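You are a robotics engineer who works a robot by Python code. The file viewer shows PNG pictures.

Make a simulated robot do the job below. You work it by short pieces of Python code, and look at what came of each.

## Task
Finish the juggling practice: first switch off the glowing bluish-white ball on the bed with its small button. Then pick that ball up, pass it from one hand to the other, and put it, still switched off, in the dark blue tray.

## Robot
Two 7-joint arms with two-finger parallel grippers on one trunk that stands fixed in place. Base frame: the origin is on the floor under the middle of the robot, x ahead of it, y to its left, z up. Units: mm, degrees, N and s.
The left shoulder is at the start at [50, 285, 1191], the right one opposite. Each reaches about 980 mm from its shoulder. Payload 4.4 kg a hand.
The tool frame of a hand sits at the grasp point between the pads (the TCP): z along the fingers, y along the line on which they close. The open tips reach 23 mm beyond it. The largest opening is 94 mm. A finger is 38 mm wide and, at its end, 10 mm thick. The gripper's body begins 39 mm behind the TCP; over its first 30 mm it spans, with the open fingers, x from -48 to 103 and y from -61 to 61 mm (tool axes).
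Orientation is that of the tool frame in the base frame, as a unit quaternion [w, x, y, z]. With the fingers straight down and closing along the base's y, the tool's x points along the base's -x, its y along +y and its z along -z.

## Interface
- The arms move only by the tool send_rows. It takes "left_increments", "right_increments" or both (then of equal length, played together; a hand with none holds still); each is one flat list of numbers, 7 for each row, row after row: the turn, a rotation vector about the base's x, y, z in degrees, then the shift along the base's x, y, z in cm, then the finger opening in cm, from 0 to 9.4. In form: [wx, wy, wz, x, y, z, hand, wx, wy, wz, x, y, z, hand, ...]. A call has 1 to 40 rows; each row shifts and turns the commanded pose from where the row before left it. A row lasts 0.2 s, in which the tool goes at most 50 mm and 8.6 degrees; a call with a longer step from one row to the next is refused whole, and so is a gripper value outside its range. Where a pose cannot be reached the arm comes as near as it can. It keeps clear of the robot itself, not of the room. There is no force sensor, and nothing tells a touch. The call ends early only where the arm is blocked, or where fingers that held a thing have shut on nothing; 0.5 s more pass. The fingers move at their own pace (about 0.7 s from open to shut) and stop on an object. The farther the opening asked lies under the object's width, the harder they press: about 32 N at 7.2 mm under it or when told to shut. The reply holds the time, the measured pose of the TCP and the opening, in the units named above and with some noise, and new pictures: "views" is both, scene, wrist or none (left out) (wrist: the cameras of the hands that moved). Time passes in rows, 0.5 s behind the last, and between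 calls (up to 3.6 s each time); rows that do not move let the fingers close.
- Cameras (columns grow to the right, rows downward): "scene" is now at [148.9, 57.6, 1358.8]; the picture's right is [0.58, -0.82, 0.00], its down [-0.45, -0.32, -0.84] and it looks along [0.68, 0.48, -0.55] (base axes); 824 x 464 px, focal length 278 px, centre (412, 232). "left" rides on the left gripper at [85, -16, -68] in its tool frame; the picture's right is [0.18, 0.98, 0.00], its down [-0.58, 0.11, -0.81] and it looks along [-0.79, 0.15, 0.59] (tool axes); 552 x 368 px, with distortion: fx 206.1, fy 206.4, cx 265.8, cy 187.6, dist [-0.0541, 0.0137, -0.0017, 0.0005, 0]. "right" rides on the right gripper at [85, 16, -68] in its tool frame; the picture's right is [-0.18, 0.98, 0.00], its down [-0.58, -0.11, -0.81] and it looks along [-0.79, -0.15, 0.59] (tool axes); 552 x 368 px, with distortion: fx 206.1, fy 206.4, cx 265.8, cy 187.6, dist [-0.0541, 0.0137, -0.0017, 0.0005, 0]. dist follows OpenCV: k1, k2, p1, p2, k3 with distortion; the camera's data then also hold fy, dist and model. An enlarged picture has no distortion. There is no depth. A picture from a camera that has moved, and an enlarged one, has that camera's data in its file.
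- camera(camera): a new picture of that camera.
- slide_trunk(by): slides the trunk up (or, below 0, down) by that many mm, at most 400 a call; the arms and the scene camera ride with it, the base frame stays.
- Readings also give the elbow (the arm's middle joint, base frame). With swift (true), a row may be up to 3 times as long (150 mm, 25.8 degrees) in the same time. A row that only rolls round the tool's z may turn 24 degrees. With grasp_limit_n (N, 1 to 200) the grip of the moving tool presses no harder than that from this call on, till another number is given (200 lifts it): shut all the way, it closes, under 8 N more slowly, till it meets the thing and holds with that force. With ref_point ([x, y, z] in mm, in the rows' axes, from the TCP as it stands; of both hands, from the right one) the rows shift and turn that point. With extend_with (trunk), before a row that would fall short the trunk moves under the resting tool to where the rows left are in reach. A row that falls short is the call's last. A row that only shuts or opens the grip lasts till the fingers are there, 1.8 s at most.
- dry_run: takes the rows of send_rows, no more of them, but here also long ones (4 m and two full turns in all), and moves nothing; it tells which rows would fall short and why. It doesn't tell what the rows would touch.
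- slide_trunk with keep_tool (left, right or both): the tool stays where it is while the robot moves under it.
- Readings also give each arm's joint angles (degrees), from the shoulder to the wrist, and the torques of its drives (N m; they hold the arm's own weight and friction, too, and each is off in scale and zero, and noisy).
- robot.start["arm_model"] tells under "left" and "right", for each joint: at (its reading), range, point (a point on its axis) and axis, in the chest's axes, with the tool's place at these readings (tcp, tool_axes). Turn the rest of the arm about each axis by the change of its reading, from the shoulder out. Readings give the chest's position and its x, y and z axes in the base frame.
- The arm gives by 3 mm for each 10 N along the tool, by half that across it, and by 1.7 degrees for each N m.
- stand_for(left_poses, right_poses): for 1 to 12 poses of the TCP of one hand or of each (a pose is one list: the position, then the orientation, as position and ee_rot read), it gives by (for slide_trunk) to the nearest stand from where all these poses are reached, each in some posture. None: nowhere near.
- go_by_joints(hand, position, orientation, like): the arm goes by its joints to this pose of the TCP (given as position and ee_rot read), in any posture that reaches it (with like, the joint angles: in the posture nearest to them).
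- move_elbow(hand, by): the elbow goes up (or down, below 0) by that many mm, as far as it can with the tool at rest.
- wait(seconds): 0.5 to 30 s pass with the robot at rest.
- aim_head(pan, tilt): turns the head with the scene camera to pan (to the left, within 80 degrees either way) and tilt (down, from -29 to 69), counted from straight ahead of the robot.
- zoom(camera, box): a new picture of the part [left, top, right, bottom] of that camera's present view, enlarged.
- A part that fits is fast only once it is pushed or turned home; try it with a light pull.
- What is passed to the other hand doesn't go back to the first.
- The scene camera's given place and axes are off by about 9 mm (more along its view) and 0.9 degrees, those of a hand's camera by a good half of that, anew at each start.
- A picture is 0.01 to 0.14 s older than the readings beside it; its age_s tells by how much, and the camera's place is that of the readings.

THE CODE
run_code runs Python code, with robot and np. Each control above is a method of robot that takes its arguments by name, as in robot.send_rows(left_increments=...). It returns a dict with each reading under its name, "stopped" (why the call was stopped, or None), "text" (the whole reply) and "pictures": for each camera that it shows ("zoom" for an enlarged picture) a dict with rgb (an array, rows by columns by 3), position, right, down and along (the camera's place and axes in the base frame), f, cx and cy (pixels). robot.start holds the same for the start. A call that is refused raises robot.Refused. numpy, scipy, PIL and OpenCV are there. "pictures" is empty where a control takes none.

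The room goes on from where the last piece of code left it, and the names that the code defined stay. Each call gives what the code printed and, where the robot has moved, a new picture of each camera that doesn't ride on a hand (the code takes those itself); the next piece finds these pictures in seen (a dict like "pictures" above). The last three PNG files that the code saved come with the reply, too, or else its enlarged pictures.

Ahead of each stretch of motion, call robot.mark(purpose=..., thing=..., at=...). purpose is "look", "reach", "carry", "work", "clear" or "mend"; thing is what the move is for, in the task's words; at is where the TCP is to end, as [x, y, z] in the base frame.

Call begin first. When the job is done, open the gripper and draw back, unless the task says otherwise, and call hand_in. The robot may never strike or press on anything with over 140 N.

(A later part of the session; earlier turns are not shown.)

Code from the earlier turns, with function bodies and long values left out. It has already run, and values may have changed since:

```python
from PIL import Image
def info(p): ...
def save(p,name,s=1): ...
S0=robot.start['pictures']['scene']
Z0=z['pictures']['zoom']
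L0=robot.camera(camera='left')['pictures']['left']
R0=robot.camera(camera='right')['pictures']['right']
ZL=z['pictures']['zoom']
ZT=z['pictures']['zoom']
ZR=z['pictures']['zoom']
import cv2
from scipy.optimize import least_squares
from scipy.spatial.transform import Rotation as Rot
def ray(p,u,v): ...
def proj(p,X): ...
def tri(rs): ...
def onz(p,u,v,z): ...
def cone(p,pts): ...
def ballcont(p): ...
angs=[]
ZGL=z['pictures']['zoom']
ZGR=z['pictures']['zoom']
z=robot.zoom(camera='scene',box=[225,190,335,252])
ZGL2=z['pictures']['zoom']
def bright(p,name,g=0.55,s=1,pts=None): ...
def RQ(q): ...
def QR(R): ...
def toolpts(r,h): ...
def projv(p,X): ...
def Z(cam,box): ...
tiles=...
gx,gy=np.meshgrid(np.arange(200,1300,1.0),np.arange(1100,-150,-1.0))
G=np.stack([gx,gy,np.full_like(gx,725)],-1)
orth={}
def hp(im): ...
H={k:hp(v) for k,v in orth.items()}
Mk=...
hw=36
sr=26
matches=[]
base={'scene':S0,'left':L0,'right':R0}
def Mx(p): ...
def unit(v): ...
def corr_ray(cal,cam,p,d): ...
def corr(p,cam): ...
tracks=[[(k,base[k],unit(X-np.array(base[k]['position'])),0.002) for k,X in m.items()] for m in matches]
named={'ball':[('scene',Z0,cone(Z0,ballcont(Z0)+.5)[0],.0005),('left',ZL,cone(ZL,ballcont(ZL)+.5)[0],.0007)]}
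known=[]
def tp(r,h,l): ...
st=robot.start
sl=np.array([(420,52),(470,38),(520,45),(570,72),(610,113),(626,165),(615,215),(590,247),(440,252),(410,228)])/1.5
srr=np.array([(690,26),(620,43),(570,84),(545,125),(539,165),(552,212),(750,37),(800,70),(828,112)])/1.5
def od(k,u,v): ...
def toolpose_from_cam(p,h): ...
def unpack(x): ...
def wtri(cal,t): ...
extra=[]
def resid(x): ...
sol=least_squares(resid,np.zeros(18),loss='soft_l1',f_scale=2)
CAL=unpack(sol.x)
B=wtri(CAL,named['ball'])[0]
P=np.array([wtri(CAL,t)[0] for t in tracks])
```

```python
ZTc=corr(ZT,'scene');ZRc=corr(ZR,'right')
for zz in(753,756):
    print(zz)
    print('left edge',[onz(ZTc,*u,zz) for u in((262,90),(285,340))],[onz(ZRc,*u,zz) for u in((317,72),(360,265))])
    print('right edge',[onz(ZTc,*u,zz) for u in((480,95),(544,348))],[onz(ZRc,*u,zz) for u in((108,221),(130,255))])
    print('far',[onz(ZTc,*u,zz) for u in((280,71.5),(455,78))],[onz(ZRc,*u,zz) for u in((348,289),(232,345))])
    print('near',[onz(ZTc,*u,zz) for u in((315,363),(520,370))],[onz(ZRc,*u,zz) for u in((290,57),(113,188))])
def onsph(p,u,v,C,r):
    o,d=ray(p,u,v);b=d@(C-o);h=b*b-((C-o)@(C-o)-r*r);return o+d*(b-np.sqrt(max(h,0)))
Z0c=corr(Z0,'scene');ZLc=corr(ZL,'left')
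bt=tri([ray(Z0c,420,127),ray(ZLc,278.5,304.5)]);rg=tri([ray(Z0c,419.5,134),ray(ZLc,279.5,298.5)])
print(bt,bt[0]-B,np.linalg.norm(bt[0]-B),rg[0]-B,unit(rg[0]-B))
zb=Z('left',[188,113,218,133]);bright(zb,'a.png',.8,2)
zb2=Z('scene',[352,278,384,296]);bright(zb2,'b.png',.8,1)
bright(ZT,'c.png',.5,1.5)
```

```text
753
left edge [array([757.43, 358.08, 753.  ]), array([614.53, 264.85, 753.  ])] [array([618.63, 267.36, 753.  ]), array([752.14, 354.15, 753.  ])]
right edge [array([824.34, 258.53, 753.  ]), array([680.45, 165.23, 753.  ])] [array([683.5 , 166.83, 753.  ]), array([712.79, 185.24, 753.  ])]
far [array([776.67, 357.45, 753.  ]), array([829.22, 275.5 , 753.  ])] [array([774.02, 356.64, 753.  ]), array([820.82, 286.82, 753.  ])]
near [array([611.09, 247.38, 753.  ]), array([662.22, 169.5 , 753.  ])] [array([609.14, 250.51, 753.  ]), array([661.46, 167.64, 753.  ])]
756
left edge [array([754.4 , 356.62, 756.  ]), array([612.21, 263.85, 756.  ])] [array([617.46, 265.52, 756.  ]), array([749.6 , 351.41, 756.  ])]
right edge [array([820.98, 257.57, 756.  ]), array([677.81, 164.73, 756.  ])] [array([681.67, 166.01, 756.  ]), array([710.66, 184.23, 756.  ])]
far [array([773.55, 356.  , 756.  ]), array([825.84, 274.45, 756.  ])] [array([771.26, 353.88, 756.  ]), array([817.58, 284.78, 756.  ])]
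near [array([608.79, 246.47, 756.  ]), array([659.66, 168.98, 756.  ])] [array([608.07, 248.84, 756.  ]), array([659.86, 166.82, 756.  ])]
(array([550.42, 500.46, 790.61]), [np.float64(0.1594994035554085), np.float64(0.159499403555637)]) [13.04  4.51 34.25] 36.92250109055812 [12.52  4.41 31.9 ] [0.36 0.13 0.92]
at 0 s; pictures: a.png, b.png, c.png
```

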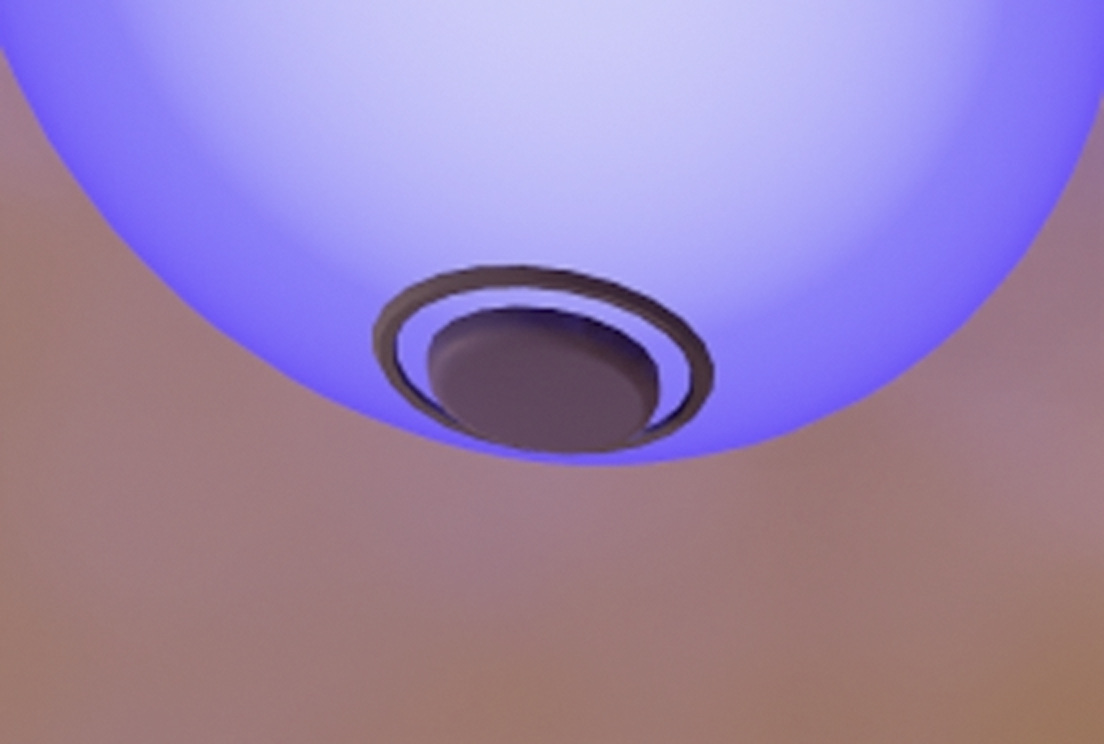

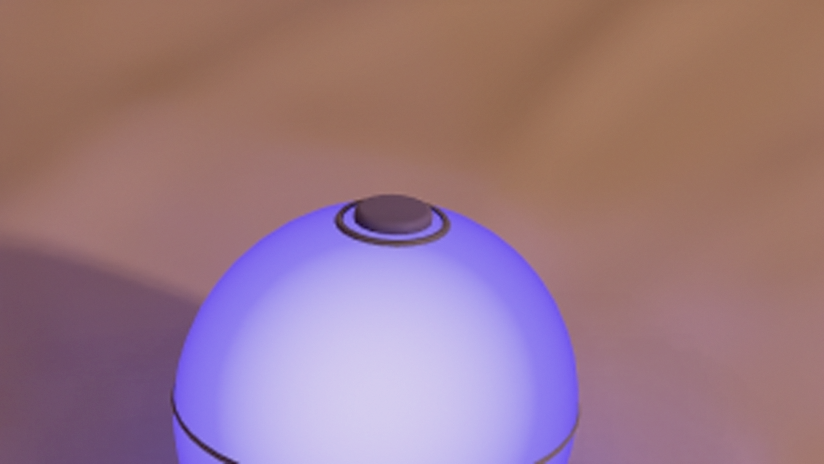

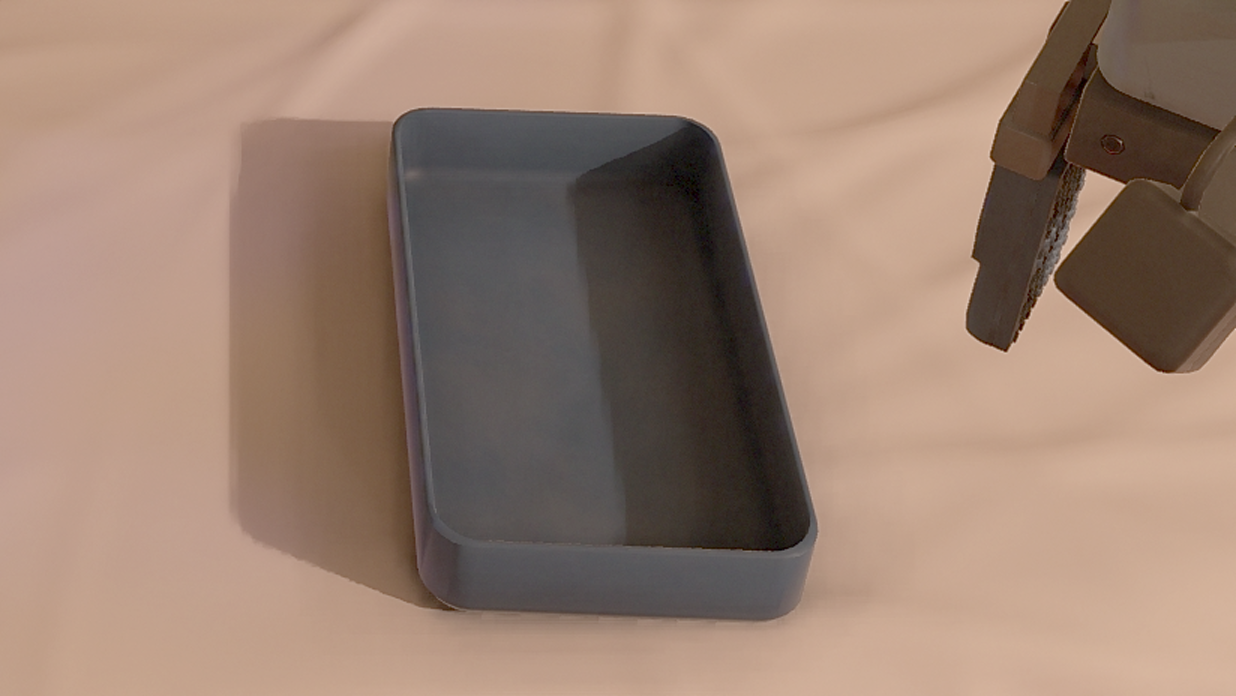

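```python
bax=unit(rg[0]-B);BT=bt[0].copy()
def frame(z,x):
    z=unit(z);x=np.array(x,float);x=unit(x-z*(x@z));return Rot.from_matrix(np.array([x,np.cross(z,x),z]).T)
def azel(az,el): az,el=np.radians([az,el]);return np.array([np.cos(el)*np.cos(az),np.cos(el)*np.sin(az),np.sin(el)])
def boxes(w,h):
    w=w/2;s=-1 if h=='left' else 1;L=[]
    for g in(-1,1):
        L+=[((-19,19),sorted((g*w,g*(w+10))),(3,23)),((-19,19),sorted((g*w,g*(w+14))),(-55,3))]
    L+=[((-48,30),(-55,55),(-110,-39)),((65,103),sorted((s*-5,s*38)),(-95,-45)),((30,70),sorted((0,s*25)),(-115,-70))]
    return L
def cloud(P,R,w,h,step=3):
    out=[]
    for b in boxes(w,h):
        g=np.stack(np.meshgrid(*[np.linspace(a,c,max(2,int((c-a)/step)+1)) for a,c in b]),-1).reshape(-1,3)
        m=np.zeros(len(g),bool)
        for i in range(3): m|=np.isclose(g[:,i],b[i][0])|np.isclose(g[:,i],b[i][1])
        out.append(g[m])
    return P+R.apply(np.concatenate(out))
from scipy.spatial import cKDTree
def pair(az,el,a,b):
    RR=frame(azel(az,el),[0,0,1]);xR,yR,zR=RR.as_matrix().T
    n=-(zR*np.cos(np.radians(b))+xR*np.sin(np.radians(b)))
    zL=n*np.cos(np.radians(a))+yR*np.sin(np.radians(a))
    return frame(zL,-yR),RR
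RP=frame(azel(33,-53),[0,0,1])
for a,b in((0,0),(0,25),(0,35),(10,30),(15,25),(15,30),(10,35),(15,35),(20,30),(10,40)):
    RL,RR=pair(72,-15,a,b)
    d=[cKDTree(cloud(-RL.apply([0,0,10]),RL,wl,'left')).query(cloud(-RR.apply([0,0,10]),RR,wr,'right'))[0].min() for wl,wr in((70,94),(70,70),(94,70))]
    bf=(RP*RR.inv()).apply(-RL.apply([0,0,1]))
    print(a,b,np.round(d,1),RL.apply([0,0,1]),'button from down',round(np.degrees(np.arccos(-bf[2]))))
Rpress=frame(-bax,[-1,0,0])
cmd={h:[np.array(st[h+'_position']),RQ(st[h+'_ee_rot']),94.] for h in('left','right')}
def rows_from(h,poses):
    P,R,_=cmd[h];out=[]
    for p,r,w in poses:
        out+=list(np.degrees((r*R.inv()).as_rotvec()))+list((np.array(p)-P)/10)+[w/10];P,R=np.array(p),r
    return [float(round(v,4)) for v in out]
HB=np.array([540,310,900.]);RL,RR=pair(72,-15,10,30)
tu=azel(33,0);tv=azel(123,0);PB=tu*715+tv*-172.6+[0,0,759.5]
zz=np.array([0,0,1.])
lp=[(BT+63*bax,Rpress,0),(BT+19*bax,Rpress,0),(B+10*bax,Rpress,94),(B+10*bax+[0,0,60],Rpress,94),(HB-RL.apply(10*zz),RL,94),(HB-RL.apply(120*zz),RL,94)]
rp=[(HB-RR.apply(100*zz),RR,94),(HB-RR.apply(10*zz),RR,94),(PB-RP.apply(10*zz)+[0,0,70],RP,94),(PB-RP.apply(10*zz),RP,94)]
print(robot.dry_run(left_increments=rows_from('left',lp))['text'])
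print(robot.dry_run(right_increments=rows_from('right',rp))['text'])
```

```text
0 0 [32.2 22.6 32.2] [-0.3  -0.92  0.26] button from down 37
0 25 [19.  17.6 18.8] [-0.3  -0.94 -0.17] button from down 62
0 35 [12.6 12.6 10. ] [-0.29 -0.89 -0.34] button from down 72
10 30 [12.6 12.6 11.4] [-0.13 -0.96 -0.25] button from down 67
15 25 [14.6 14.6 14.3] [-0.05 -0.98 -0.17] button from down 63
15 30 [11.4 11.4 10. ] [-0.04 -0.97 -0.25] button from down 68
10 35 [10.1 10.1  7. ] [-0.12 -0.93 -0.34] button from down 72
15 35 [8.9 8.9 5.6] [-0.03 -0.94 -0.33] button from down 73
20 30 [10.4 10.4  8.8] [ 0.04 -0.97 -0.24] button from down 68
10 40 [7.8 7.8 2.6] [-0.11 -0.9  -0.42] button from down 77
every row is in reach
every row is in reach
at 0 s; pictures: scene
```

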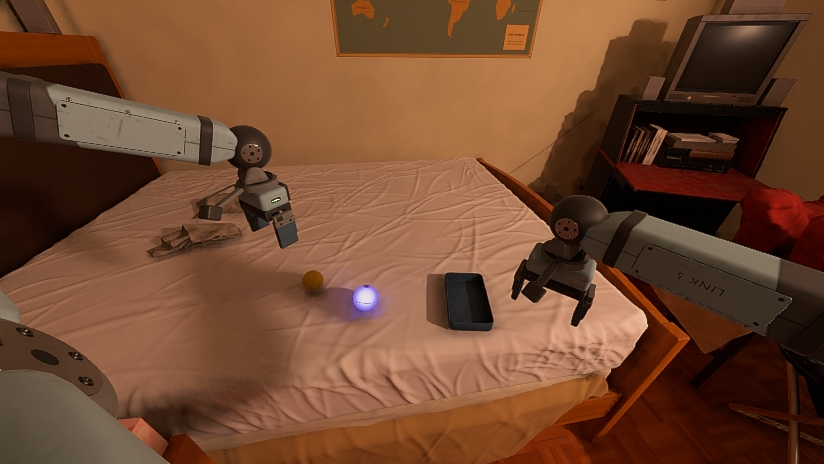

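```python
from math import comb
def ease(t): return t*t*(3-2*t)
def bez(C,s): n=len(C)-1;return sum(comb(n,i)*s**i*(1-s)**(n-i)*np.array(C[i],float) for i in range(n+1))
def path(h,ctrl,R1,w1,n,wspan=(0,1),rspan=(0,1),start=None):
    P,R,w=start or cmd[h];C=[P]+list(ctrl)
    ss=np.linspace(0,1,300);pts=np.array([bez(C,s) for s in ss]);L=np.r_[0,np.cumsum(np.linalg.norm(np.diff(pts,axis=0),axis=1))]+ss*1e-9
    rv=(R1*R.inv()).as_rotvec();out=[]
    f=lambda t,sp:float(np.clip((t-sp[0])/(sp[1]-sp[0]),0,1))
    for i in range(1,n+1):
        t=i/n;s=np.interp(ease(t)*L[-1],L,ss)
        out.append((bez(C,s),Rot.from_rotvec(rv*ease(f(t,rspan)))*R,w+(w1-w)*f(t,wspan)))
    return out
def stats(rows):
    a=np.array(rows).reshape(-1,7);return len(a),np.linalg.norm(a[:,:3],axis=1).max().round(1),(np.linalg.norm(a[:,3:6],axis=1).max()*10).round(1)
def go(left=None,right=None,dry=False,**kw):
    a={}
    for h,p in(('left',left),('right',right)):
        if p is not None: a[h+'_increments']=rows_from(h,p);print(h,stats(a[h+'_increments']))
    if dry: print(robot.dry_run(**a)['text']);return
    r=robot.send_rows(**a,**kw)
    for h,p in(('left',left),('right',right)):
        if p is not None:
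            cmd[h]=[np.array(p[-1][0]),p[-1][1],p[-1][2]]
            print(h,'err',np.array(r[h+'_position'])-cmd[h][0],np.degrees((RQ(r[h+'_ee_rot'])*cmd[h][1].inv()).as_rotvec()))
    print(r['stopped']);print(r['text']);return r
def fl(v): return [float(round(x,1)) for x in v]
pre=BT+(23+30)*bax
pl=path('left',[pre+bax*90,pre],Rpress,0,10,wspan=(0,.6))
robot.mark(purpose='reach',thing='small button of the glowing bluish-white ball',at=fl(pre))
r1=go(left=pl)
L1=robot.camera(camera='left')['pictures']['left'];bright(corr(L1,'left'),'a.png',.7,2,pts=[BT,B,tp(r1,'left',[19,0,23])])
ZS1=Z('scene',[300,235,460,325]);bright(corr(ZS1,'scene'),'b.png',.7,1,pts=[BT,B,tp(r1,'left',[19,0,23])])
```

```text
left (10, np.float64(3.4), np.float64(45.7))
left err [ 4.08  1.08 10.86] [ 0.09 -0.79  0.23]
None
t: 2.9
left_position: [573.7, 508.3, 850.4]
left_ee_rot: [-0.177, 0.011, 0.982, -0.067]
left_width: 0.0
left_joint angles: [-66.6, 146.7, 6.6, 79.1, 155.2, -57.2, -8.0]
left_joint torques: [35.31, 5.92, 3.69, -4.99, 0.61, -0.23, -0.2]
left_elbow: [381.8, 515.8, 1313.8]
left hand out of reach, approached as far as the arm can: row 9 (row 9: joint 1, 2 at its end (1 is at the shoulder); short by 3.0 mm and 0.0 degrees)
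right_position: [585.3, 66.0, 982.3]
right_ee_rot: [0.0, 0.0, 1.0, 0.0]
right_width: 93.9
right_joint angles: [83.8, 7.0, -88.4, 82.6, -96.2, 90.0, -104.5]
right_joint torques: [28.39, -2.84, 8.78, -0.86, -0.39, 0.25, 0.08]
right_elbow: [468.7, -316.9, 1148.7]
left joints allow a turn about the tool's z of: [160.0, -180.0]
trunk travel left (down, up): [-271.0, 293.0]
chest position: [0.0, 0.4, 1191.2]
chest axes: [[1.0, 0.0, 0.0003], [0.0, 1.0, -0.0005], [-0.0003, 0.0005, 1.0]]
head pan, tilt: [35.2, 33.2]
at 3 s; pictures: scene, a.png, b.png
```

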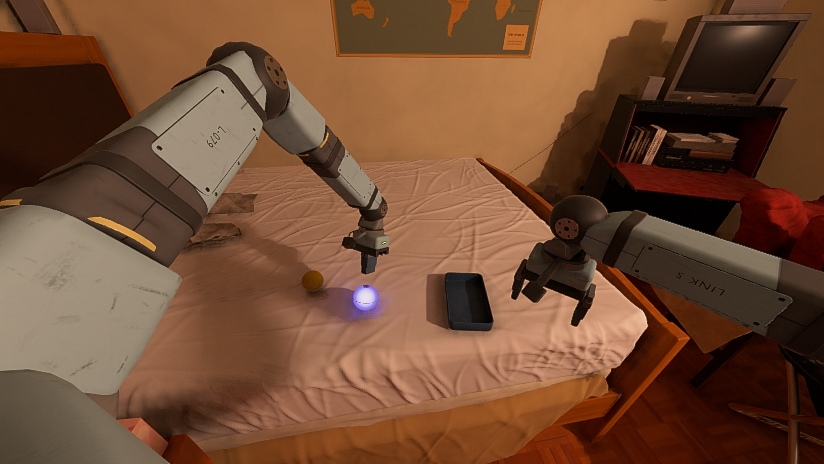

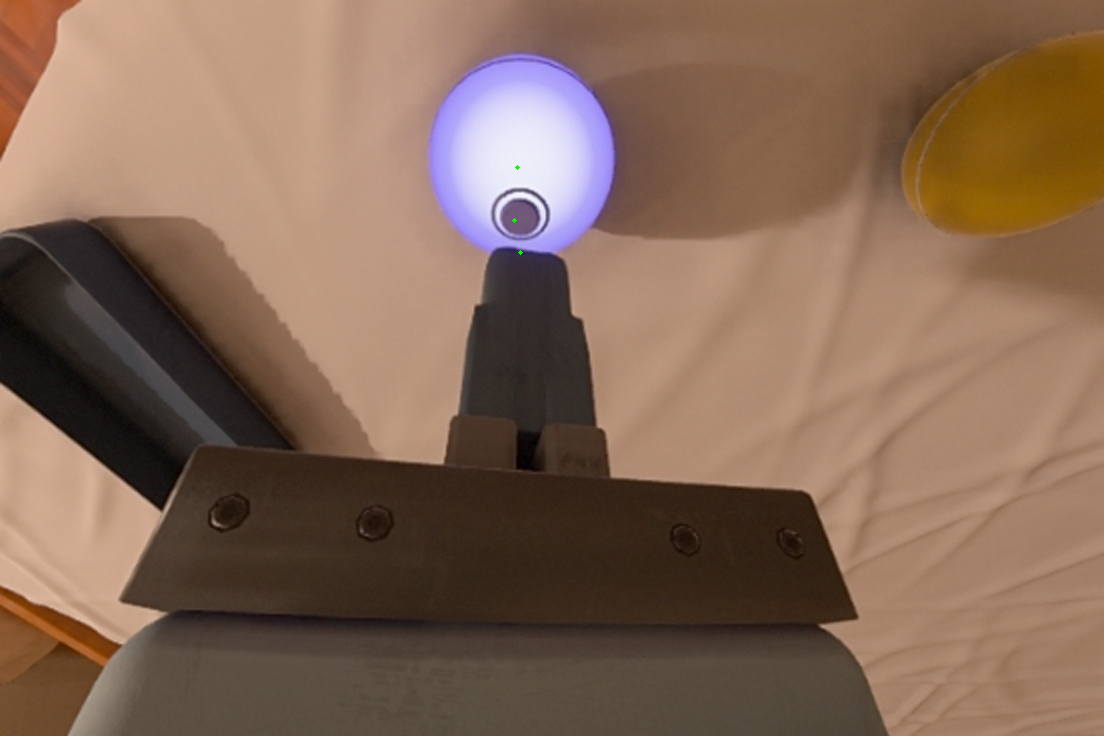

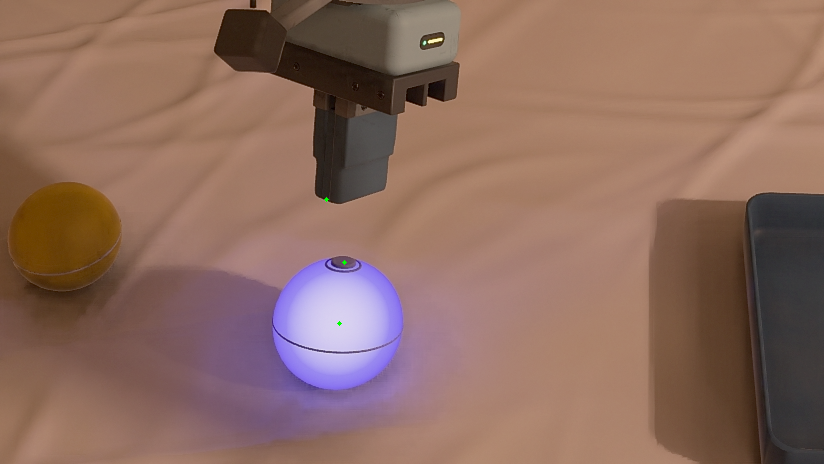

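```python
AM=robot.start['arm_model']
def fk(h,q):
    m=AM[h];R=np.eye(3);t=np.zeros(3);el=None
    for i in range(7):
        p=np.array(m['point'][i]);Ri=Rot.from_rotvec(unit(m['axis'][i])*np.radians(q[i]-m['at'][i])).as_matrix()
        if i==3: el=R@p+t
        t=t+R@(p-Ri@p);R=R@Ri
    return R@np.array(m['tcp'])+t,Rot.from_matrix(R@np.array(m['tool_axes']).T),el
print(fk('left',r1['left_joint angles'])[0]+r1['chest position'])
def ik(h,P,R,cz,q0):
    rg_=np.array(AM[h]['range'])
    def f(q):
        p,r,_=fk(h,q);mg=np.minimum(q-rg_[:,0],rg_[:,1]-q)
        return np.r_[p+[0,0,cz]-P,np.degrees((r*R.inv()).as_rotvec())*4,1.0*np.exp(-np.maximum(mg,-30)/15)]
    s=least_squares(f,np.array(q0,float),max_nfev=150);q=s.x
    return q,np.minimum(q-rg_[:,0],rg_[:,1]-q).min(),np.linalg.norm(s.fun[:6]),fk(h,q)[2]+[0,0,cz]
HB=np.array([560,330,880.]);RL,RR=pair(70,-13,10,27)
for dz in(-100,-160,-220):
    print('dz',dz);q=r1['left_joint angles']
    for P_,R_ in[(BT+60*bax,Rpress),(BT+19*bax,Rpress),(B+10*bax,Rpress),((B+HB)/2+[0,0,40],Rot.from_rotvec((RL*Rpress.inv()).as_rotvec()/2)*Rpress),(HB-RL.apply(10*zz),RL),(HB-RL.apply(120*zz),RL)]:
        q,mg,e,el=ik('left',P_,R_,1191+dz,q);print(' L',q.round(0),round(mg),round(e,1),el.round(0))
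    q=r1['right_joint angles']
    for P_,R_ in[(HB-RR.apply(100*zz),RR),(HB-RR.apply(10*zz),RR),(PB-RP.apply(10*zz),RP)]:
        q,mg,e,el=ik('right',P_,R_,1191+dz,q);print(' R',q.round(0),round(mg),round(e,1),el.round(0))
ZL1=Z('left',[180,20,345,130]);bright(ZL1,'a.png',1,2)
cmd['left']=[np.array(r1['left_position']),RQ(r1['left_ee_rot']),0]
go(left=path('left',[BT+19*bax],Rpress,0,6),dry=True)
```

```text
[573.51 508.39 849.4 ]
dz -100
 L [-58. 134.  21.  84. 135. -72.   5.] 8 0.0 [ 311.  583. 1231.]
 L [-60. 135.  19.  86. 136. -67.   5.] 6 0.0 [ 321.  579. 1223.]
 L [-64. 136.  16.  87. 138. -61.   4.] 2 0.0 [ 335.  570. 1211.]
 L [-62. 124.  32.  92. 157. -66.  -9.] 4 0.0 [ 270.  629. 1189.]
 L [-81. 119.  54.  91. 180. -67. -28.] -16 0.2 [ 269.  643. 1113.]
 L [-79. 116.  53.  80. 179. -82. -27.] -15 0.2 [ 248.  655. 1118.]
 R [  46.    0.  -64.   95. -143.   35.    7.] 21 0.0 [ 359. -270.  806.]
 R [  55.   -8.  -73.   77. -144.   24.   14.] 15 0.0 [ 391. -207.  858.]
 R [  72.  -14.  -93.   51. -130.   51.   45.] 9 0.0 [ 434. -166.  968.]
dz -160
 L [-53. 131.  25.  85. 133. -80.   8.] 13 0.0 [ 285.  598. 1185.]
 L [-55. 131.  22.  88. 133. -74.   8.] 11 0.0 [ 290.  597. 1179.]
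 L [-57. 132.  19.  90. 133. -68.   8.] 9 0.0 [ 301.  592. 1171.]
 L [-57. 121.  35.  94. 154. -71.  -2.] 9 0.0 [ 246.  641. 1139.]
 L [-77. 117.  57.  94. 178. -68. -20.] -14 0.1 [ 250.  653. 1066.]
 L [-75. 114.  57.  82. 177. -83. -19.] -13 0.1 [ 230.  663. 1068.]
 R [  55.    2.  -67.   97. -143.   37.   18.] 21 0.0 [ 400. -278.  798.]
 R [  63.   -7.  -75.   80. -144.   27.   24.] 16 0.0 [ 422. -213.  848.]
 R [  78.  -12.  -92.   56. -126.   55.   45.] 11 0.0 [ 447. -176.  943.]
dz -220
 L [-48. 129.  28.  85. 131. -87.  10.] 18 0.0 [ 264.  606. 1137.]
 L [-50. 128.  26.  89. 131. -82.  11.] 16 0.0 [ 265.  609. 1131.]
 L [-51. 129.  23.  92. 130. -76.  11.] 15 0.0 [ 270.  609. 1124.]
 L [-53. 118.  40.  94. 152. -77.   4.] 12 0.0 [ 227.  649. 1085.]
 L [-74. 115.  62.  96. 176. -69. -12.] -12 0.1 [ 235.  660. 1015.]
 L [-72. 112.  62.  83. 175. -85. -12.] -11 0.1 [ 217.  668. 1016.]
 R [  67.    3.  -71.   98. -141.   37.   28.] 23 0.0 [ 438. -288.  810.]
 R [  73.   -6.  -79.   82. -142.   27.   33.] 17 0.0 [ 449. -219.  855.]
 R [  83.  -12.  -91.   59. -121.   58.   45.] 11 0.0 [ 455. -181.  922.]
left (6, np.float64(0.2), np.float64(11.0))
left hand would fall short: row 2, 3, 4, 5 (row 2: joint 1, 2 at its end (1 is at the shoulder); short by 9.0 mm and 0.0 degrees; another posture of the arm reaches the last pose; with extend_with the robot looks for a place from which the rows are in reach)
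at 3 s; pictures: scene, a.png
```

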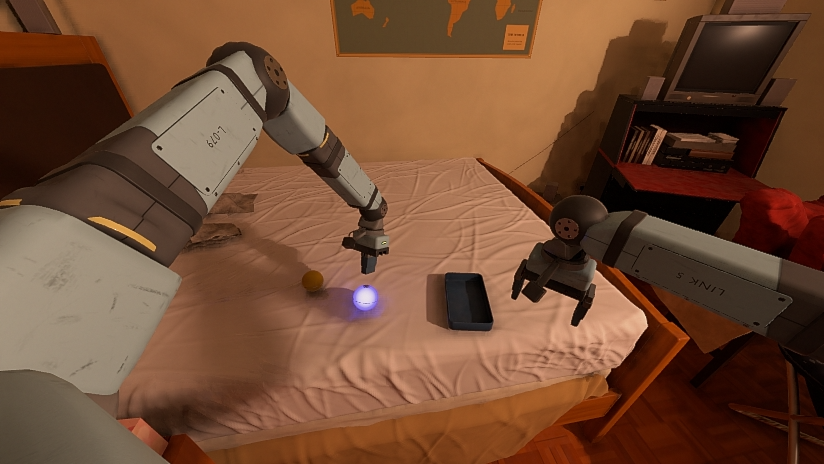

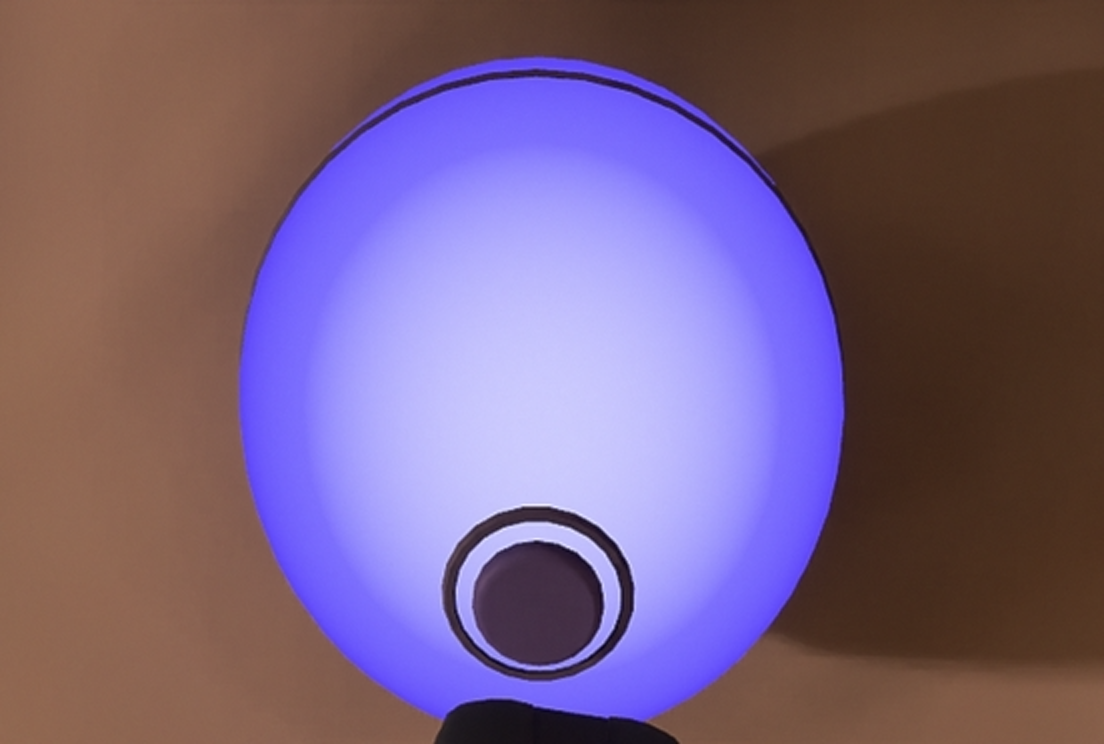

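```python
import time,itertools
def rodr(a,t):
    K=np.array([[0,-a[2],a[1]],[a[2],0,-a[0]],[-a[1],a[0],0]]);return np.eye(3)+np.sin(t)*K+(1-np.cos(t))*K@K
AX={h:[unit(a) for a in AM[h]['axis']] for h in AM};PT={h:np.array(AM[h]['point']) for h in AM}
def fkJ(h,q):
    m=AM[h];R=np.eye(3);t=np.zeros(3);ax=[];pt=[]
    for i in range(7):
        p=PT[h][i];ax.append(R@AX[h][i]);pt.append(R@p+t);Ri=rodr(AX[h][i],np.radians(q[i]-m['at'][i]))
        t=t+R@(p-Ri@p);R=R@Ri
    P=R@np.array(m['tcp'])+t;ax=np.array(ax);pt=np.array(pt)
    return P,R@np.array(m['tool_axes']).T,np.r_[np.cross(ax,P-pt).T*np.pi/180,ax.T*4],pt
def ik(h,P,R,cz,q0,it=60):
    rg_=np.array(AM[h]['range']);q=np.array(q0,float);Rm=R.as_matrix()
    for k in range(it):
        p,r,J,pt=fkJ(h,q);e=np.r_[P-p-[0,0,cz],np.degrees(cv2.Rodrigues(Rm@r.T)[0][:,0])*4]
        lo,hi=q-rg_[:,0],rg_[:,1]-q;mg=np.minimum(lo,hi);c=np.exp(-np.maximum(mg,-25)/12);dc=-c/12*np.where(lo<hi,1,-1)
        A=np.r_[J,np.diag(dc),np.eye(7)*.004];d=np.linalg.lstsq(A,np.r_[e,-c,np.zeros(7)],rcond=None)[0]
        d*=min(1,8/(np.abs(d).max()+1e-9))*(1 if k<20 else .5);q+=d
        if np.abs(d).max()<.1: break
    return q,mg.min(),np.linalg.norm(e),pt[3]+[0,0,cz]
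t0=time.time();res=[]
for dz,hx,hy,hz,az,el in itertools.product((-140,-200),(480,560),(300,380),(880,960),(50,65,80),(-5,10)):
    H_=np.array([hx,hy,hz],float);RL,RR=pair(az,el,10,27)
    a=ik('left',H_-RL.apply(10*zz),RL,1191+dz,[-57,121,35,94,154,-71,-2])
    b=ik('right',H_-RR.apply(10*zz),RR,1191+dz,[63,-7,-75,80,-144,27,24])
    res.append((min(a[1],b[1]),dz,hx,hy,hz,az,el,a,b))
res.sort(key=lambda r:-r[0]);print(time.time()-t0)
for r in res[:25]: print(round(r[0]),r[1:7],r[7][0].round(0),round(r[7][2],1),r[8][0].round(0),round(r[8][2],1),r[8][3].round(0))
```

```text
1.0191097259521484
16 (-200, 480, 300, 960, 80, 10) [-46. 107.  50. 118. 148. -55.  19.] 0.0 [  55.   -6.  -64.   95. -139.   18.   11.] 0.0 [ 395. -224.  758.]
16 (-140, 480, 300, 960, 80, 10) [-47. 108.  43. 119. 148. -49.  12.] 0.1 [  50.   -4.  -67.   93. -135.   13.    2.] 0.0 [ 375. -234.  789.]
15 (-200, 480, 300, 880, 80, 10) [-49. 108.  41. 119. 149. -47.   9.] 0.1 [  49.   -4.  -68.   93. -133.   11.   -0.] 0.0 [ 370. -238.  722.]
12 (-140, 480, 300, 880, 80, 10) [-54. 111.  36. 118. 152. -41.  -0.] 0.4 [  48.   -2.  -73.   89. -122.    3.  -11.] 0.0 [ 364. -250.  774.]
12 (-140, 480, 380, 880, 80, 10) [-48. 102.  32. 113. 149. -53.  -4.] 0.6 [ 63. -11. -90.  76. -83. -13. -34.] 0.6 [ 415. -186.  868.]
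11 (-200, 560, 380, 960, 80, 10) [-52. 110.  52. 100. 153. -66.   7.] 0.8 [ 83. -12. -90.  70. -88. -11.  -9.] 0.1 [ 454. -180.  939.]
10 (-200, 560, 300, 960, 80, 10) [-54. 116.  55. 105. 154. -56.  12.] 0.8 [  70.   -2.  -75.   83. -120.    2.    8.] 0.0 [ 446. -251.  854.]
9 (-140, 560, 380, 960, 80, 10) [-54. 111.  47. 100. 155. -61.   0.] 0.6 [  76.  -12.  -90.   68. -103.  -12.   -1.] 0.0 [ 444. -177.  952.]
9 (-200, 480, 380, 880, 80, 10) [-43. 100.  37. 113. 147. -59.   5.] 0.0 [  52.  -14.  -71.   80. -138.    7.    5.] 0.0 [ 373. -166.  749.]
9 (-140, 480, 380, 960, 80, 10) [-42. 100.  39. 113. 147. -61.   7.] 0.0 [  53.  -14.  -70.   81. -140.    9.    8.] 0.0 [ 377. -164.  817.]
9 (-140, 560, 300, 960, 80, 10) [-57. 117.  49. 106. 155. -51.   5.] 1.4 [ 76.  -1. -90.  81. -94. -12. -10.] 0.0 [ 457. -260.  947.]
9 (-200, 560, 380, 880, 80, 10) [-55. 111.  45. 100. 155. -59.  -2.] 0.6 [  74.  -12.  -90.   67. -108.  -13.    2.] 0.0 [ 440. -176.  877.]
8 (-200, 560, 300, 880, 80, 10) [-58. 117.  48. 106. 156. -49.   3.] 1.5 [  73.   -1.  -90.   80. -100.  -12.   -7.] 0.0 [ 452. -259.  872.]
8 (-140, 480, 300, 880, 65, 10) [-58. 115.  40. 113. 156. -54. -12.] 0.6 [  23.  -15.  -53.   93. -149.   18.  -18.] 0.0 [ 216. -163.  684.]
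8 (-200, 480, 380, 960, 80, 10) [-41. 100.  46. 112. 147. -66.  14.] 0.0 [  59.  -15.  -68.   83. -145.   13.   17.] 0.1 [ 396. -157.  788.]
6 (-200, 560, 300, 960, 65, 10) [-58. 120.  58.  99. 158. -69.   0.] 0.1 [  46.  -15.  -51.   88. -153.   24.    5.] 0.2 [ 347. -164.  719.]
6 (-140, 560, 380, 880, 80, 10) [-60. 113.  42. 100. 158. -55. -10.] 1.5 [  68.  -13.  -91.   63. -121.  -16.   10.] 0.0 [ 425. -170.  898.]
6 (-200, 480, 300, 880, 65, 10) [-54. 113.  45. 113. 154. -59.  -4.] 0.6 [  25.  -17.  -51.   96. -155.   25.  -11.] 0.7 [ 231. -145.  639.]
5 (-140, 560, 300, 960, 65, 10) [-60. 121.  52.  99. 159. -65.  -6.] 1.4 [  41.  -13.  -53.   86. -149.   19.   -3.] 0.3 [ 323. -172.  752.]
5 (-140, 480, 300, 960, 65, 10) [-53. 112.  47. 113. 154. -61.  -1.] 0.6 [  27.  -18.  -51.   97. -157.   27.   -9.] 0.2 [ 239. -138.  705.]
4 (-200, 560, 300, 880, 65, 10) [-61. 122.  50.  99. 160. -63.  -9.] 1.4 [  39.  -13.  -53.   85. -147.   17.   -5.] 0.1 [ 317. -176.  685.]
4 (-140, 560, 300, 880, 80, 10) [-62. 119.  44. 105. 159. -45.  -5.] 0.1 [  68.   -1.  -91.   77. -114.  -15.    2.] 0.0 [ 439. -254.  894.]
3 (-200, 480, 380, 960, 80, -5) [-52.  97.  54. 111. 161. -65.   7.] 0.3 [  76.  -11.  -79.   84. -142.   21.   36.] 0.2 [ 447. -182.  900.]
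3 (-200, 480, 300, 960, 65, 10) [-52. 111.  55. 112. 154. -67.   6.] 0.8 [  33.  -20.  -50.   99. -161.   33.   -1.] 0.3 [ 272. -127.  671.]
3 (-140, 480, 380, 960, 80, -5) [-54.  98.  47. 111. 161. -62.  -2.] 0.2 [  67.  -12.  -78.   83. -143.   20.   27.] 0.2 [ 426. -180.  894.]
at 3 s; pictures: none, as the robot has not moved
```

```python
import copy
AM=copy.deepcopy(AM);AM['right']['range'][5]=[8,115];AM['left']['range'][1]=[92,147]
res=[]
for dz,hx,hy,hz,az,el in itertools.product((-130,-170),(440,480,520,560),(220,260,300,340),(900,950,1000),(65,75,85,95),(-8,0,8)):
    H_=np.array([hx,hy,hz],float);RL,RR=pair(az,el,14,28)
    a=ik('left',H_-RL.apply(10*zz),RL,1191+dz,[-57,121,35,94,154,-71,-2])
    b=ik('right',H_-RR.apply(10*zz),RR,1191+dz,[63,-7,-75,80,-144,27,24])
    res.append((min(a[1],b[1]),dz,hx,hy,hz,az,el,a,b))
res.sort(key=lambda r:-r[0])
for r in res[:14]+[r for r in res if r[2]>=520 and r[3]>=300][:14]: print(round(r[0]),r[1:7],r[7][0].round(0),round(r[7][2],1),r[8][0].round(0),round(r[8][2],1),r[8][3].round(0))
```

```text
21 (-170, 520, 220, 1000, 95, 8) [-42. 119.  45. 123. 139. -27.  42.] 0.0 [ 53.  -0. -53.  93. -80.  34. -43.] 0.0 [ 393. -268.  779.]
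20 (-130, 520, 220, 1000, 95, 8) [-45. 120.  42. 124. 138. -23.  39.] 0.6 [ 49.   0. -53.  93. -78.  34. -49.] 0.0 [ 376. -271.  796.]
20 (-170, 520, 220, 950, 95, 8) [-46. 120.  42. 124. 139. -22.  37.] 0.0 [ 48.   0. -53.  92. -77.  34. -51.] 0.0 [ 372. -271.  751.]
20 (-170, 560, 260, 1000, 95, 8) [-46. 118.  48. 115. 144. -34.  34.] 0.0 [ 60.  -3. -57.  82. -65.  31. -55.] 0.0 [ 418. -244.  822.]
20 (-170, 520, 260, 950, 95, 8) [-43. 115.  39. 122. 141. -27.  32.] 0.0 [ 51.  -3. -57.  87. -75.  31. -53.] 0.0 [ 383. -244.  767.]
20 (-130, 520, 260, 1000, 95, 8) [-42. 115.  40. 122. 141. -28.  33.] 0.0 [ 52.  -3. -56.  88. -76.  31. -51.] 0.0 [ 387. -244.  812.]
19 (-170, 520, 260, 1000, 95, 8) [-39. 114.  43. 121. 141. -33.  37.] 0.0 [ 56.  -4. -56.  89. -78.  31. -45.] 0.0 [ 402. -241.  795.]
19 (-130, 520, 260, 950, 95, 8) [-47. 115.  37. 122. 143. -23.  26.] 0.1 [ 48.  -3. -57.  86. -71.  32. -60.] 0.0 [ 368. -247.  788.]
19 (-170, 480, 220, 1000, 85, 8) [-44. 115.  49. 125. 144. -36.  32.] 0.0 [  46.   -2.  -52.  104. -114.   32.  -17.] 0.0 [ 362. -256.  740.]
19 (-170, 560, 220, 1000, 95, 8) [-47. 122.  49. 116. 142. -29.  38.] 0.0 [ 57.   0. -54.  87. -69.  34. -52.] 0.0 [ 409. -271.  803.]
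18 (-130, 480, 220, 1000, 85, 8) [-46. 116.  45. 126. 144. -31.  27.] 0.0 [  41.   -2.  -51.  103. -111.   32.  -25.] 0.0 [ 334. -255.  752.]
18 (-170, 480, 220, 950, 85, 8) [-47. 116.  44. 126. 145. -30.  26.] 0.0 [  40.   -2.  -51.  103. -110.   32.  -27.] 0.0 [ 327. -255.  706.]
18 (-170, 520, 260, 900, 95, 8) [-48. 116.  37. 122. 144. -22.  25.] 0.1 [ 47.  -3. -58.  85. -70.  32. -62.] 0.0 [ 364. -247.  744.]
18 (-130, 560, 260, 1000, 95, 8) [-48. 118.  45. 116. 145. -30.  29.] 0.1 [ 57.  -3. -58.  81. -63.  31. -61.] 0.0 [ 406. -246.  840.]
17 (-170, 560, 300, 950, 95, 8) [-47. 114.  43. 114. 146. -34.  24.] 0.0 [ 60.  -6. -63.  75. -55.  28. -68.] 0.3 [ 413. -220.  819.]
16 (-170, 520, 300, 900, 95, 8) [-45. 111.  34. 120. 145. -28.  20.] 0.0 [ 50.  -7. -61.  80. -65.  29. -66.] 0.0 [ 376. -220.  764.]
16 (-130, 560, 300, 1000, 95, 8) [-47. 113.  43. 114. 146. -35.  25.] 0.0 [ 60.  -7. -62.  75. -56.  28. -66.] 0.0 [ 415. -220.  864.]
16 (-130, 520, 300, 950, 95, 8) [-44. 110.  34. 121. 144. -29.  22.] 0.0 [ 51.  -7. -61.  80. -66.  28. -64.] 0.0 [ 379. -219.  808.]
16 (-170, 560, 300, 1000, 95, 8) [-44. 113.  46. 113. 145. -39.  30.] 0.0 [ 64.  -7. -61.  76. -59.  28. -60.] 0.4 [ 426. -218.  845.]
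16 (-170, 520, 300, 950, 95, 8) [-39. 110.  35. 120. 143. -33.  27.] 0.0 [ 54.  -7. -60.  82. -71.  28. -56.] 0.0 [ 392. -217.  786.]
16 (-130, 520, 300, 1000, 95, 8) [-38. 110.  36. 120. 143. -34.  28.] 0.0 [ 55.  -7. -60.  82. -72.  28. -55.] 0.0 [ 396. -216.  832.]
16 (-170, 520, 300, 1000, 95, 8) [-35. 110.  38. 119. 143. -38.  32.] 0.0 [ 59.  -7. -59.  83. -74.  28. -48.] 0.0 [ 410. -214.  815.]
15 (-130, 520, 300, 900, 95, 8) [-51. 111.  34. 120. 147. -24.  14.] 0.4 [ 48.  -6. -63.  78. -59.  29. -74.] 0.0 [ 366. -222.  790.]
15 (-130, 560, 300, 950, 95, 8) [-51. 114.  41. 114. 148. -30.  18.] 0.3 [ 57.  -6. -65.  73. -49.  29. -76.] 0.0 [ 404. -223.  843.]
14 (-170, 560, 300, 900, 95, 8) [-52. 114.  41. 114. 149. -29.  17.] 0.3 [ 57.  -6. -65.  73. -48.  29. -78.] 0.0 [ 402. -223.  800.]
14 (-170, 520, 300, 1000, 85, 8) [-45. 110.  48. 115. 148. -47.  22.] 0.6 [  53.   -9.  -56.   88. -105.   25.  -25.] 0.0 [ 388. -201.  785.]
14 (-170, 560, 340, 900, 95, 8) [-50. 110.  39. 112. 149. -35.  13.] 0.0 [ 64.  -9. -75.  66. -26.  25. -93.] 0.0 [ 422. -199.  845.]
14 (-170, 520, 300, 1000, 95, 0) [-43. 106.  46. 119. 148. -36.  27.] 0.0 [ 64.  -6. -62.  84. -81.  30. -36.] 0.0 [ 429. -226.  848.]
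at 3 s; pictures: none, as the robot has not moved
```

```python
HB=np.array([530,275,925.]);RL,RR=pair(95,5,12,27);up=np.array([0,0,170.])
print(RL.as_matrix().T,RR.as_matrix().T)
PL=HB-RL.apply(10*zz);PR=HB-RR.apply(11*zz);PRpre=HB-RR.apply(95*zz);G_=B+10*bax;PP=PB-RP.apply(11*zz)
c0=cmd['left'];cr=tuple(cmd['right'])
lp=[(c0[0]+up*.5,c0[1],0),(c0[0]+up,c0[1],0),(BT+18*bax+up,Rpress,0),(G_+up,Rpress,72)]
rp=[cr]*4
lp+=path('left',[G_+up+[0,0,150],PL+up],RL,72,12,start=lp[-1],rspan=(.1,1))
rp+=path('right',[PRpre+up],RR,94,12)
rp+=path('right',[PR+up],RR,94,3,start=rp[-1])+[(PR+up,RR,72)];lp+=[lp[-1]]*4
lp+=[(PL+up,RL,94)];lp+=path('left',[PL+up-RL.apply(150*zz)],RL,94,4,start=lp[-1]);rp+=[rp[-1]]*5
rp+=path('right',[PP+up+[0,0,170],PP+up],RP,72,14,start=rp[-1],rspan=(0,.8));lp+=[lp[-1]]*14
go(left=lp,right=rp,dry=True)
print(np.degrees((RR*cmd['right'][1].inv()).magnitude()),np.degrees((RL*Rpress.inv()).magnitude()),np.degrees((RR*RP.inv()).magnitude()))
# refine ball with the close view
c=ballcont(ZL1);c=c[c[:,1]<335];a1,g1,e1=cone(ZL1,c+.5);print(np.degrees(g1),e1)
named['ball']=named['ball'][:2]+[('left',ZL1,a1,.003)]
named['ring']=[('scene',Z0,ray(Z0,419.5,134)[1],.0007),('left',ZL,ray(ZL,279.5,298.5)[1],.001),('left',ZL1,ray(ZL1,538.5/2,595/2)[1],.003)]
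named['btn']=[('scene',Z0,ray(Z0,420,127)[1],.0007),('left',ZL,ray(ZL,279.5,305)[1],.001),('left',ZL1,ray(ZL1,538/2,610/2)[1],.003)]
gs=[angs[0]+.5/Z0['f'],angs[1]+.35/ZL['f'],g1+.4/ZL1['f']]
def radres(cal):
    X,rs=wtri(cal,named['ball']);r=np.array([np.linalg.norm(X-o)*np.sin(g) for (o,_),g in zip(rs,gs)]);radres.r=r
    return (r-r.mean())/.2
extra=[radres]
sol=least_squares(resid,sol.x,loss='soft_l1',f_scale=2);CAL=unpack(sol.x);print(CAL,sol.cost)
for k in named: print(k,wtri(CAL,named[k])[0])
print(radres.r)
```

```text
[[-0.96 -0.26 -0.11]
 [-0.05  0.53 -0.85]
 [ 0.28 -0.81 -0.52]] [[ 0.01 -0.09  1.  ]
 [ 1.    0.09 -0.  ]
 [-0.09  0.99  0.09]]
left (39, np.float64(8.5), np.float64(85.0))
right (39, np.float64(14.9), np.float64(40.4))
every row is in reach
120.25159748349449 61.283583635978395 82.87199888880731
11.301086277526155 0.23478168845358205
{'scene': array([-4.16, -1.58,  2.73, -0.24,  0.05, -0.39]), 'left': array([ 3.77, -3.12,  7.24,  0.28,  0.51,  0.15]), 'right': array([ 5.77, -1.35,  5.95,  0.29,  0.57, -0.14])} 14.449415213989997
ball [536.63 497.46 755.83]
ring [548.9  501.8  787.98]
btn [549.88 502.12 789.89]
[36.03 35.9  35.99]
at 3 s; pictures: scene
```

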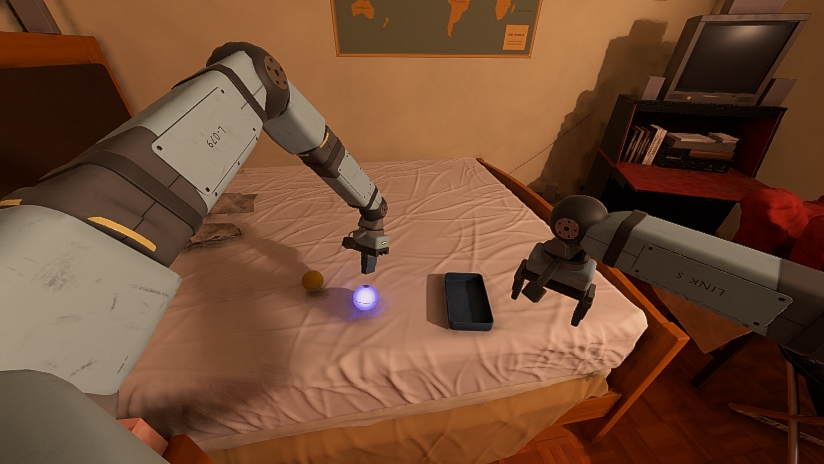

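```python
B=wtri(CAL,named['ball'])[0];BT=wtri(CAL,named['btn'])[0];bax=unit(wtri(CAL,named['ring'])[0]-B);print(bax,np.linalg.norm(BT-B))
Rpress=frame(-bax,[-1,0,0])
rp=[(cr[0]+up*.5,cr[1],94)]+[(cr[0]+up,cr[1],94)]*3
rp+=path('right',[PRpre+up],RR,94,12,start=rp[-1])
rp+=path('right',[PR+up],RR,94,3,start=rp[-1])+[(PR+up,RR,72)];rp+=[rp[-1]]*5
rp+=path('right',[PP+up+[0,0,170],PP+up],RP,72,14,start=rp[-1],rspan=(0,.8))
go(left=lp,right=rp,dry=True)
```

```text
[0.35 0.13 0.93] 36.836193465526556
left (39, np.float64(8.5), np.float64(85.0))
right (39, np.float64(14.9), np.float64(85.0))
every row is in reach
at 3 s; pictures: scene
```

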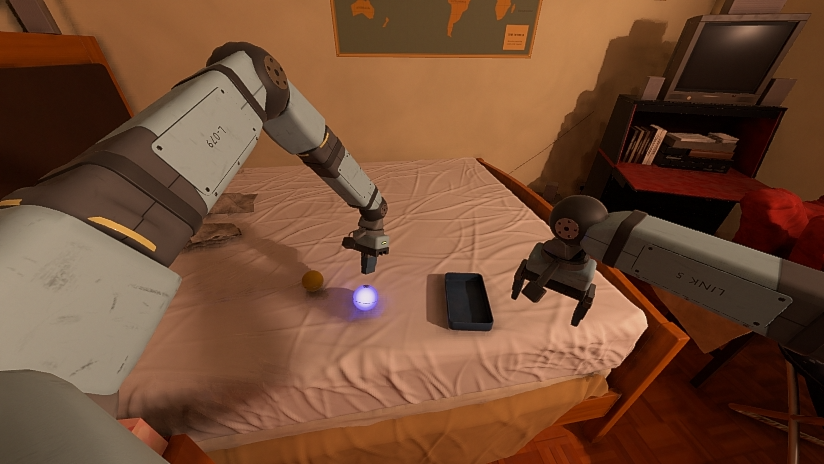

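```python
robot.mark(purpose='reach',thing='small button of the glowing bluish-white ball',at=fl(BT+23*bax))
r2=robot.slide_trunk(by=-170,keep_tool='both');print(r2['stopped'],r2['text'])
def sync(r,hs=('left','right')):
    for h in hs: cmd[h]=[np.array(r[h+'_position']),RQ(r[h+'_ee_rot']),cmd[h][2]]
sync(r2)
ZL2=Z('left',[180,20,345,130]);bright(corr(ZL2,'left'),'a.png',1,1.5,pts=[B,BT])
def around(cam,X,w):
    p=corr(robot.camera(camera=cam)['pictures'][cam],cam);u=proj(p,X);H_,W_=p['rgb'].shape[:2];h=w*H_/W_
    x=np.clip(u[0]-w/2,0,W_-w);y=np.clip(u[1]-h/2,0,H_-h);return Z(cam,[x,y,x+w,y+h])
ZS2=around('scene',BT+[0,0,10],138);bright(corr(ZS2,'scene'),'b.png',.7,1.5,pts=[BT,B,tp(r2,'left',[19,0,23]),tp(r2,'left',[19,-10,23]),tp(r2,'left',[-19,-10,23])])
```

```text
None t: 5.9
left_position: [573.2, 509.5, 850.1]
left_ee_rot: [-0.177, 0.011, 0.982, -0.066]
left_width: 0.0
left_joint angles: [-46.4, 146.7, 2.5, 85.4, 154.5, -69.7, -5.8]
left_joint torques: [31.79, 10.83, 4.78, -6.62, 0.65, -0.14, -0.3]
left_elbow: [318.5, 512.9, 1252.1]
right_position: [585.5, 66.2, 983.0]
right_ee_rot: [0.0, 0.0, 1.0, 0.0]
right_width: 93.9
right_joint angles: [95.4, 5.9, -80.1, 80.4, -86.4, 101.2, -104.6]
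right_joint torques: [28.1, -0.92, 8.54, -2.04, -0.39, 0.21, 0.04]
right_elbow: [467.1, -307.6, 1066.9]
trunk travel left (down, up): [-101.0, 463.0]
chest position: [-1.0, -0.7, 1024.1]
chest axes: [[1.0, 0.0, 0.0001], [0.0, 1.0, 0.0], [-0.0001, 0.0, 1.0]]
head pan, tilt: [35.2, 33.2]
at 6 s; pictures: scene, a.png, b.png
```

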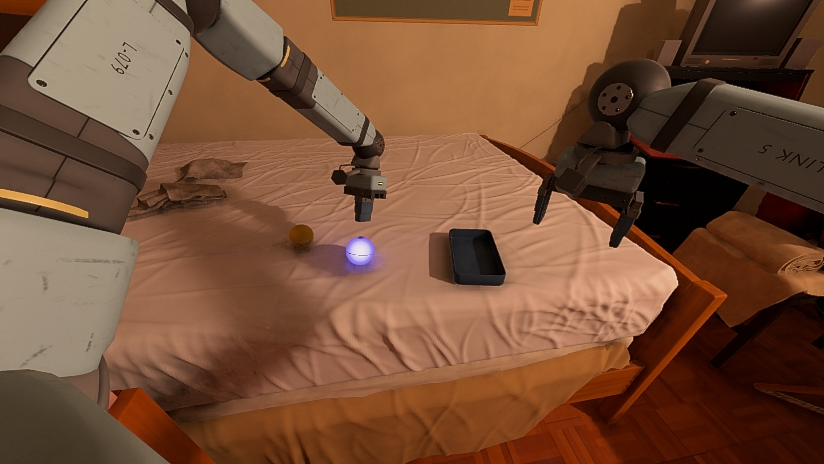

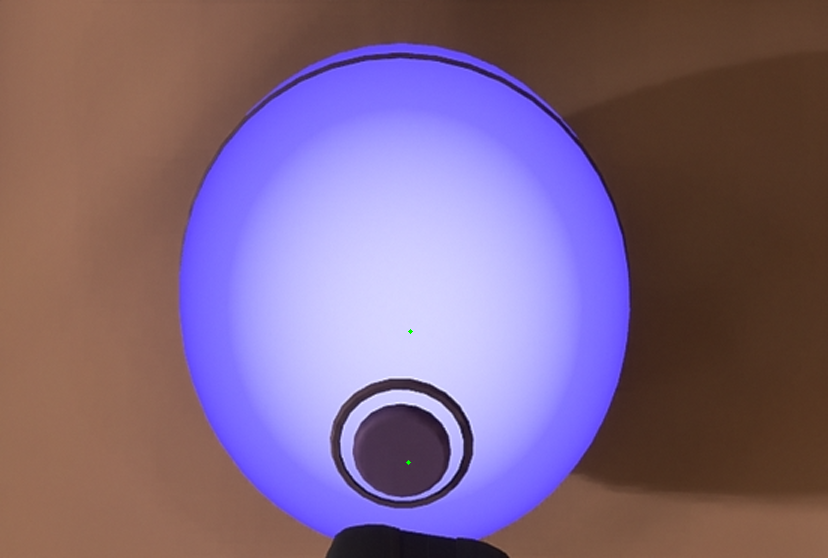

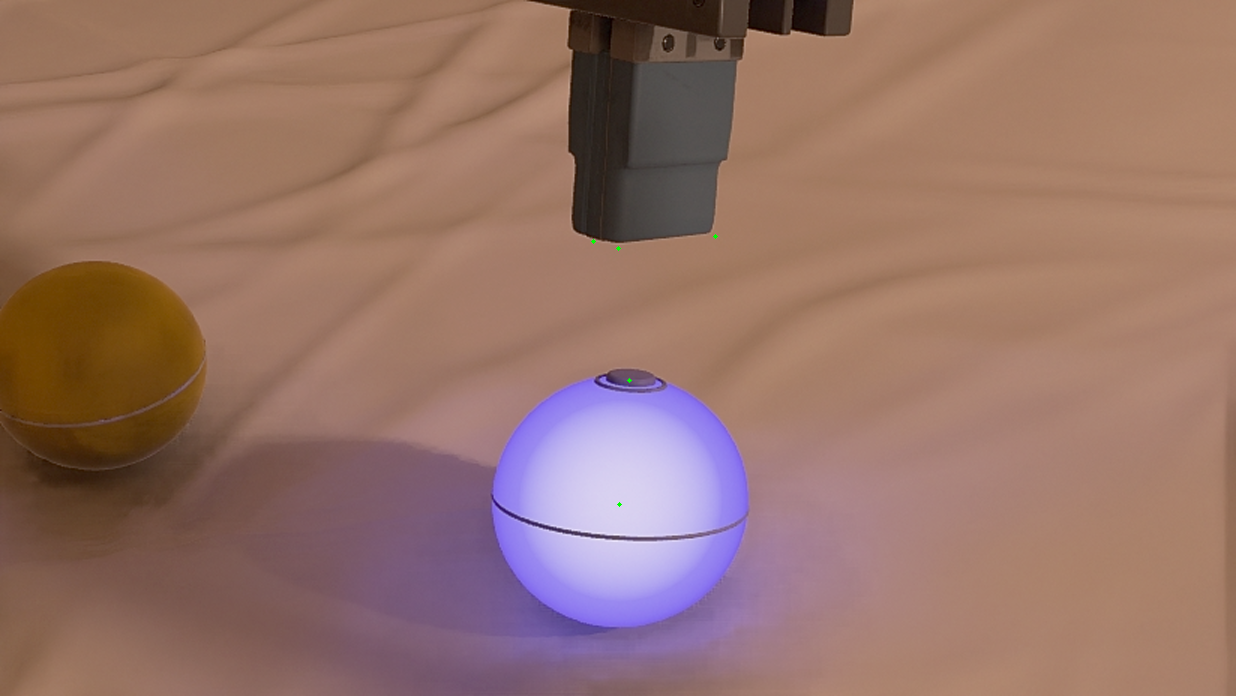

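```python
chord=unit(bax+zz)
touch=BT+23*bax+[0,-.4,0]
press=[(touch+d*bax,Rpress,0) for d in(35,21,9,3)]+[(touch-d*chord,Rpress,0) for d in(1,4)]
go(left=press,dry=True)
G_=B+10*bax
lp=press+[(touch+12*bax,Rpress,0)];lp+=path('left',[G_],Rpress,94,4,start=lp[-1]);rp=[tuple(cmd['right'])]*len(lp)
lp+=path('left',[G_+[0,0,150],PL],RL,72,18,start=lp[-1],rspan=(.1,1))
rp+=path('right',[PRpre],RR,94,18)
rp+=path('right',[PR],RR,94,4,start=rp[-1])+[(PR,RR,72)];lp+=[lp[-1]]*5
go(left=lp,right=rp,dry=True)
```

```text
left (6, np.float64(0.3), np.float64(14.0))
every row is in reach
left (34, np.float64(5.6), np.float64(25.3))
right (34, np.float64(10.0), np.float64(28.9))
every row is in reach
at 6 s; pictures: scene
```

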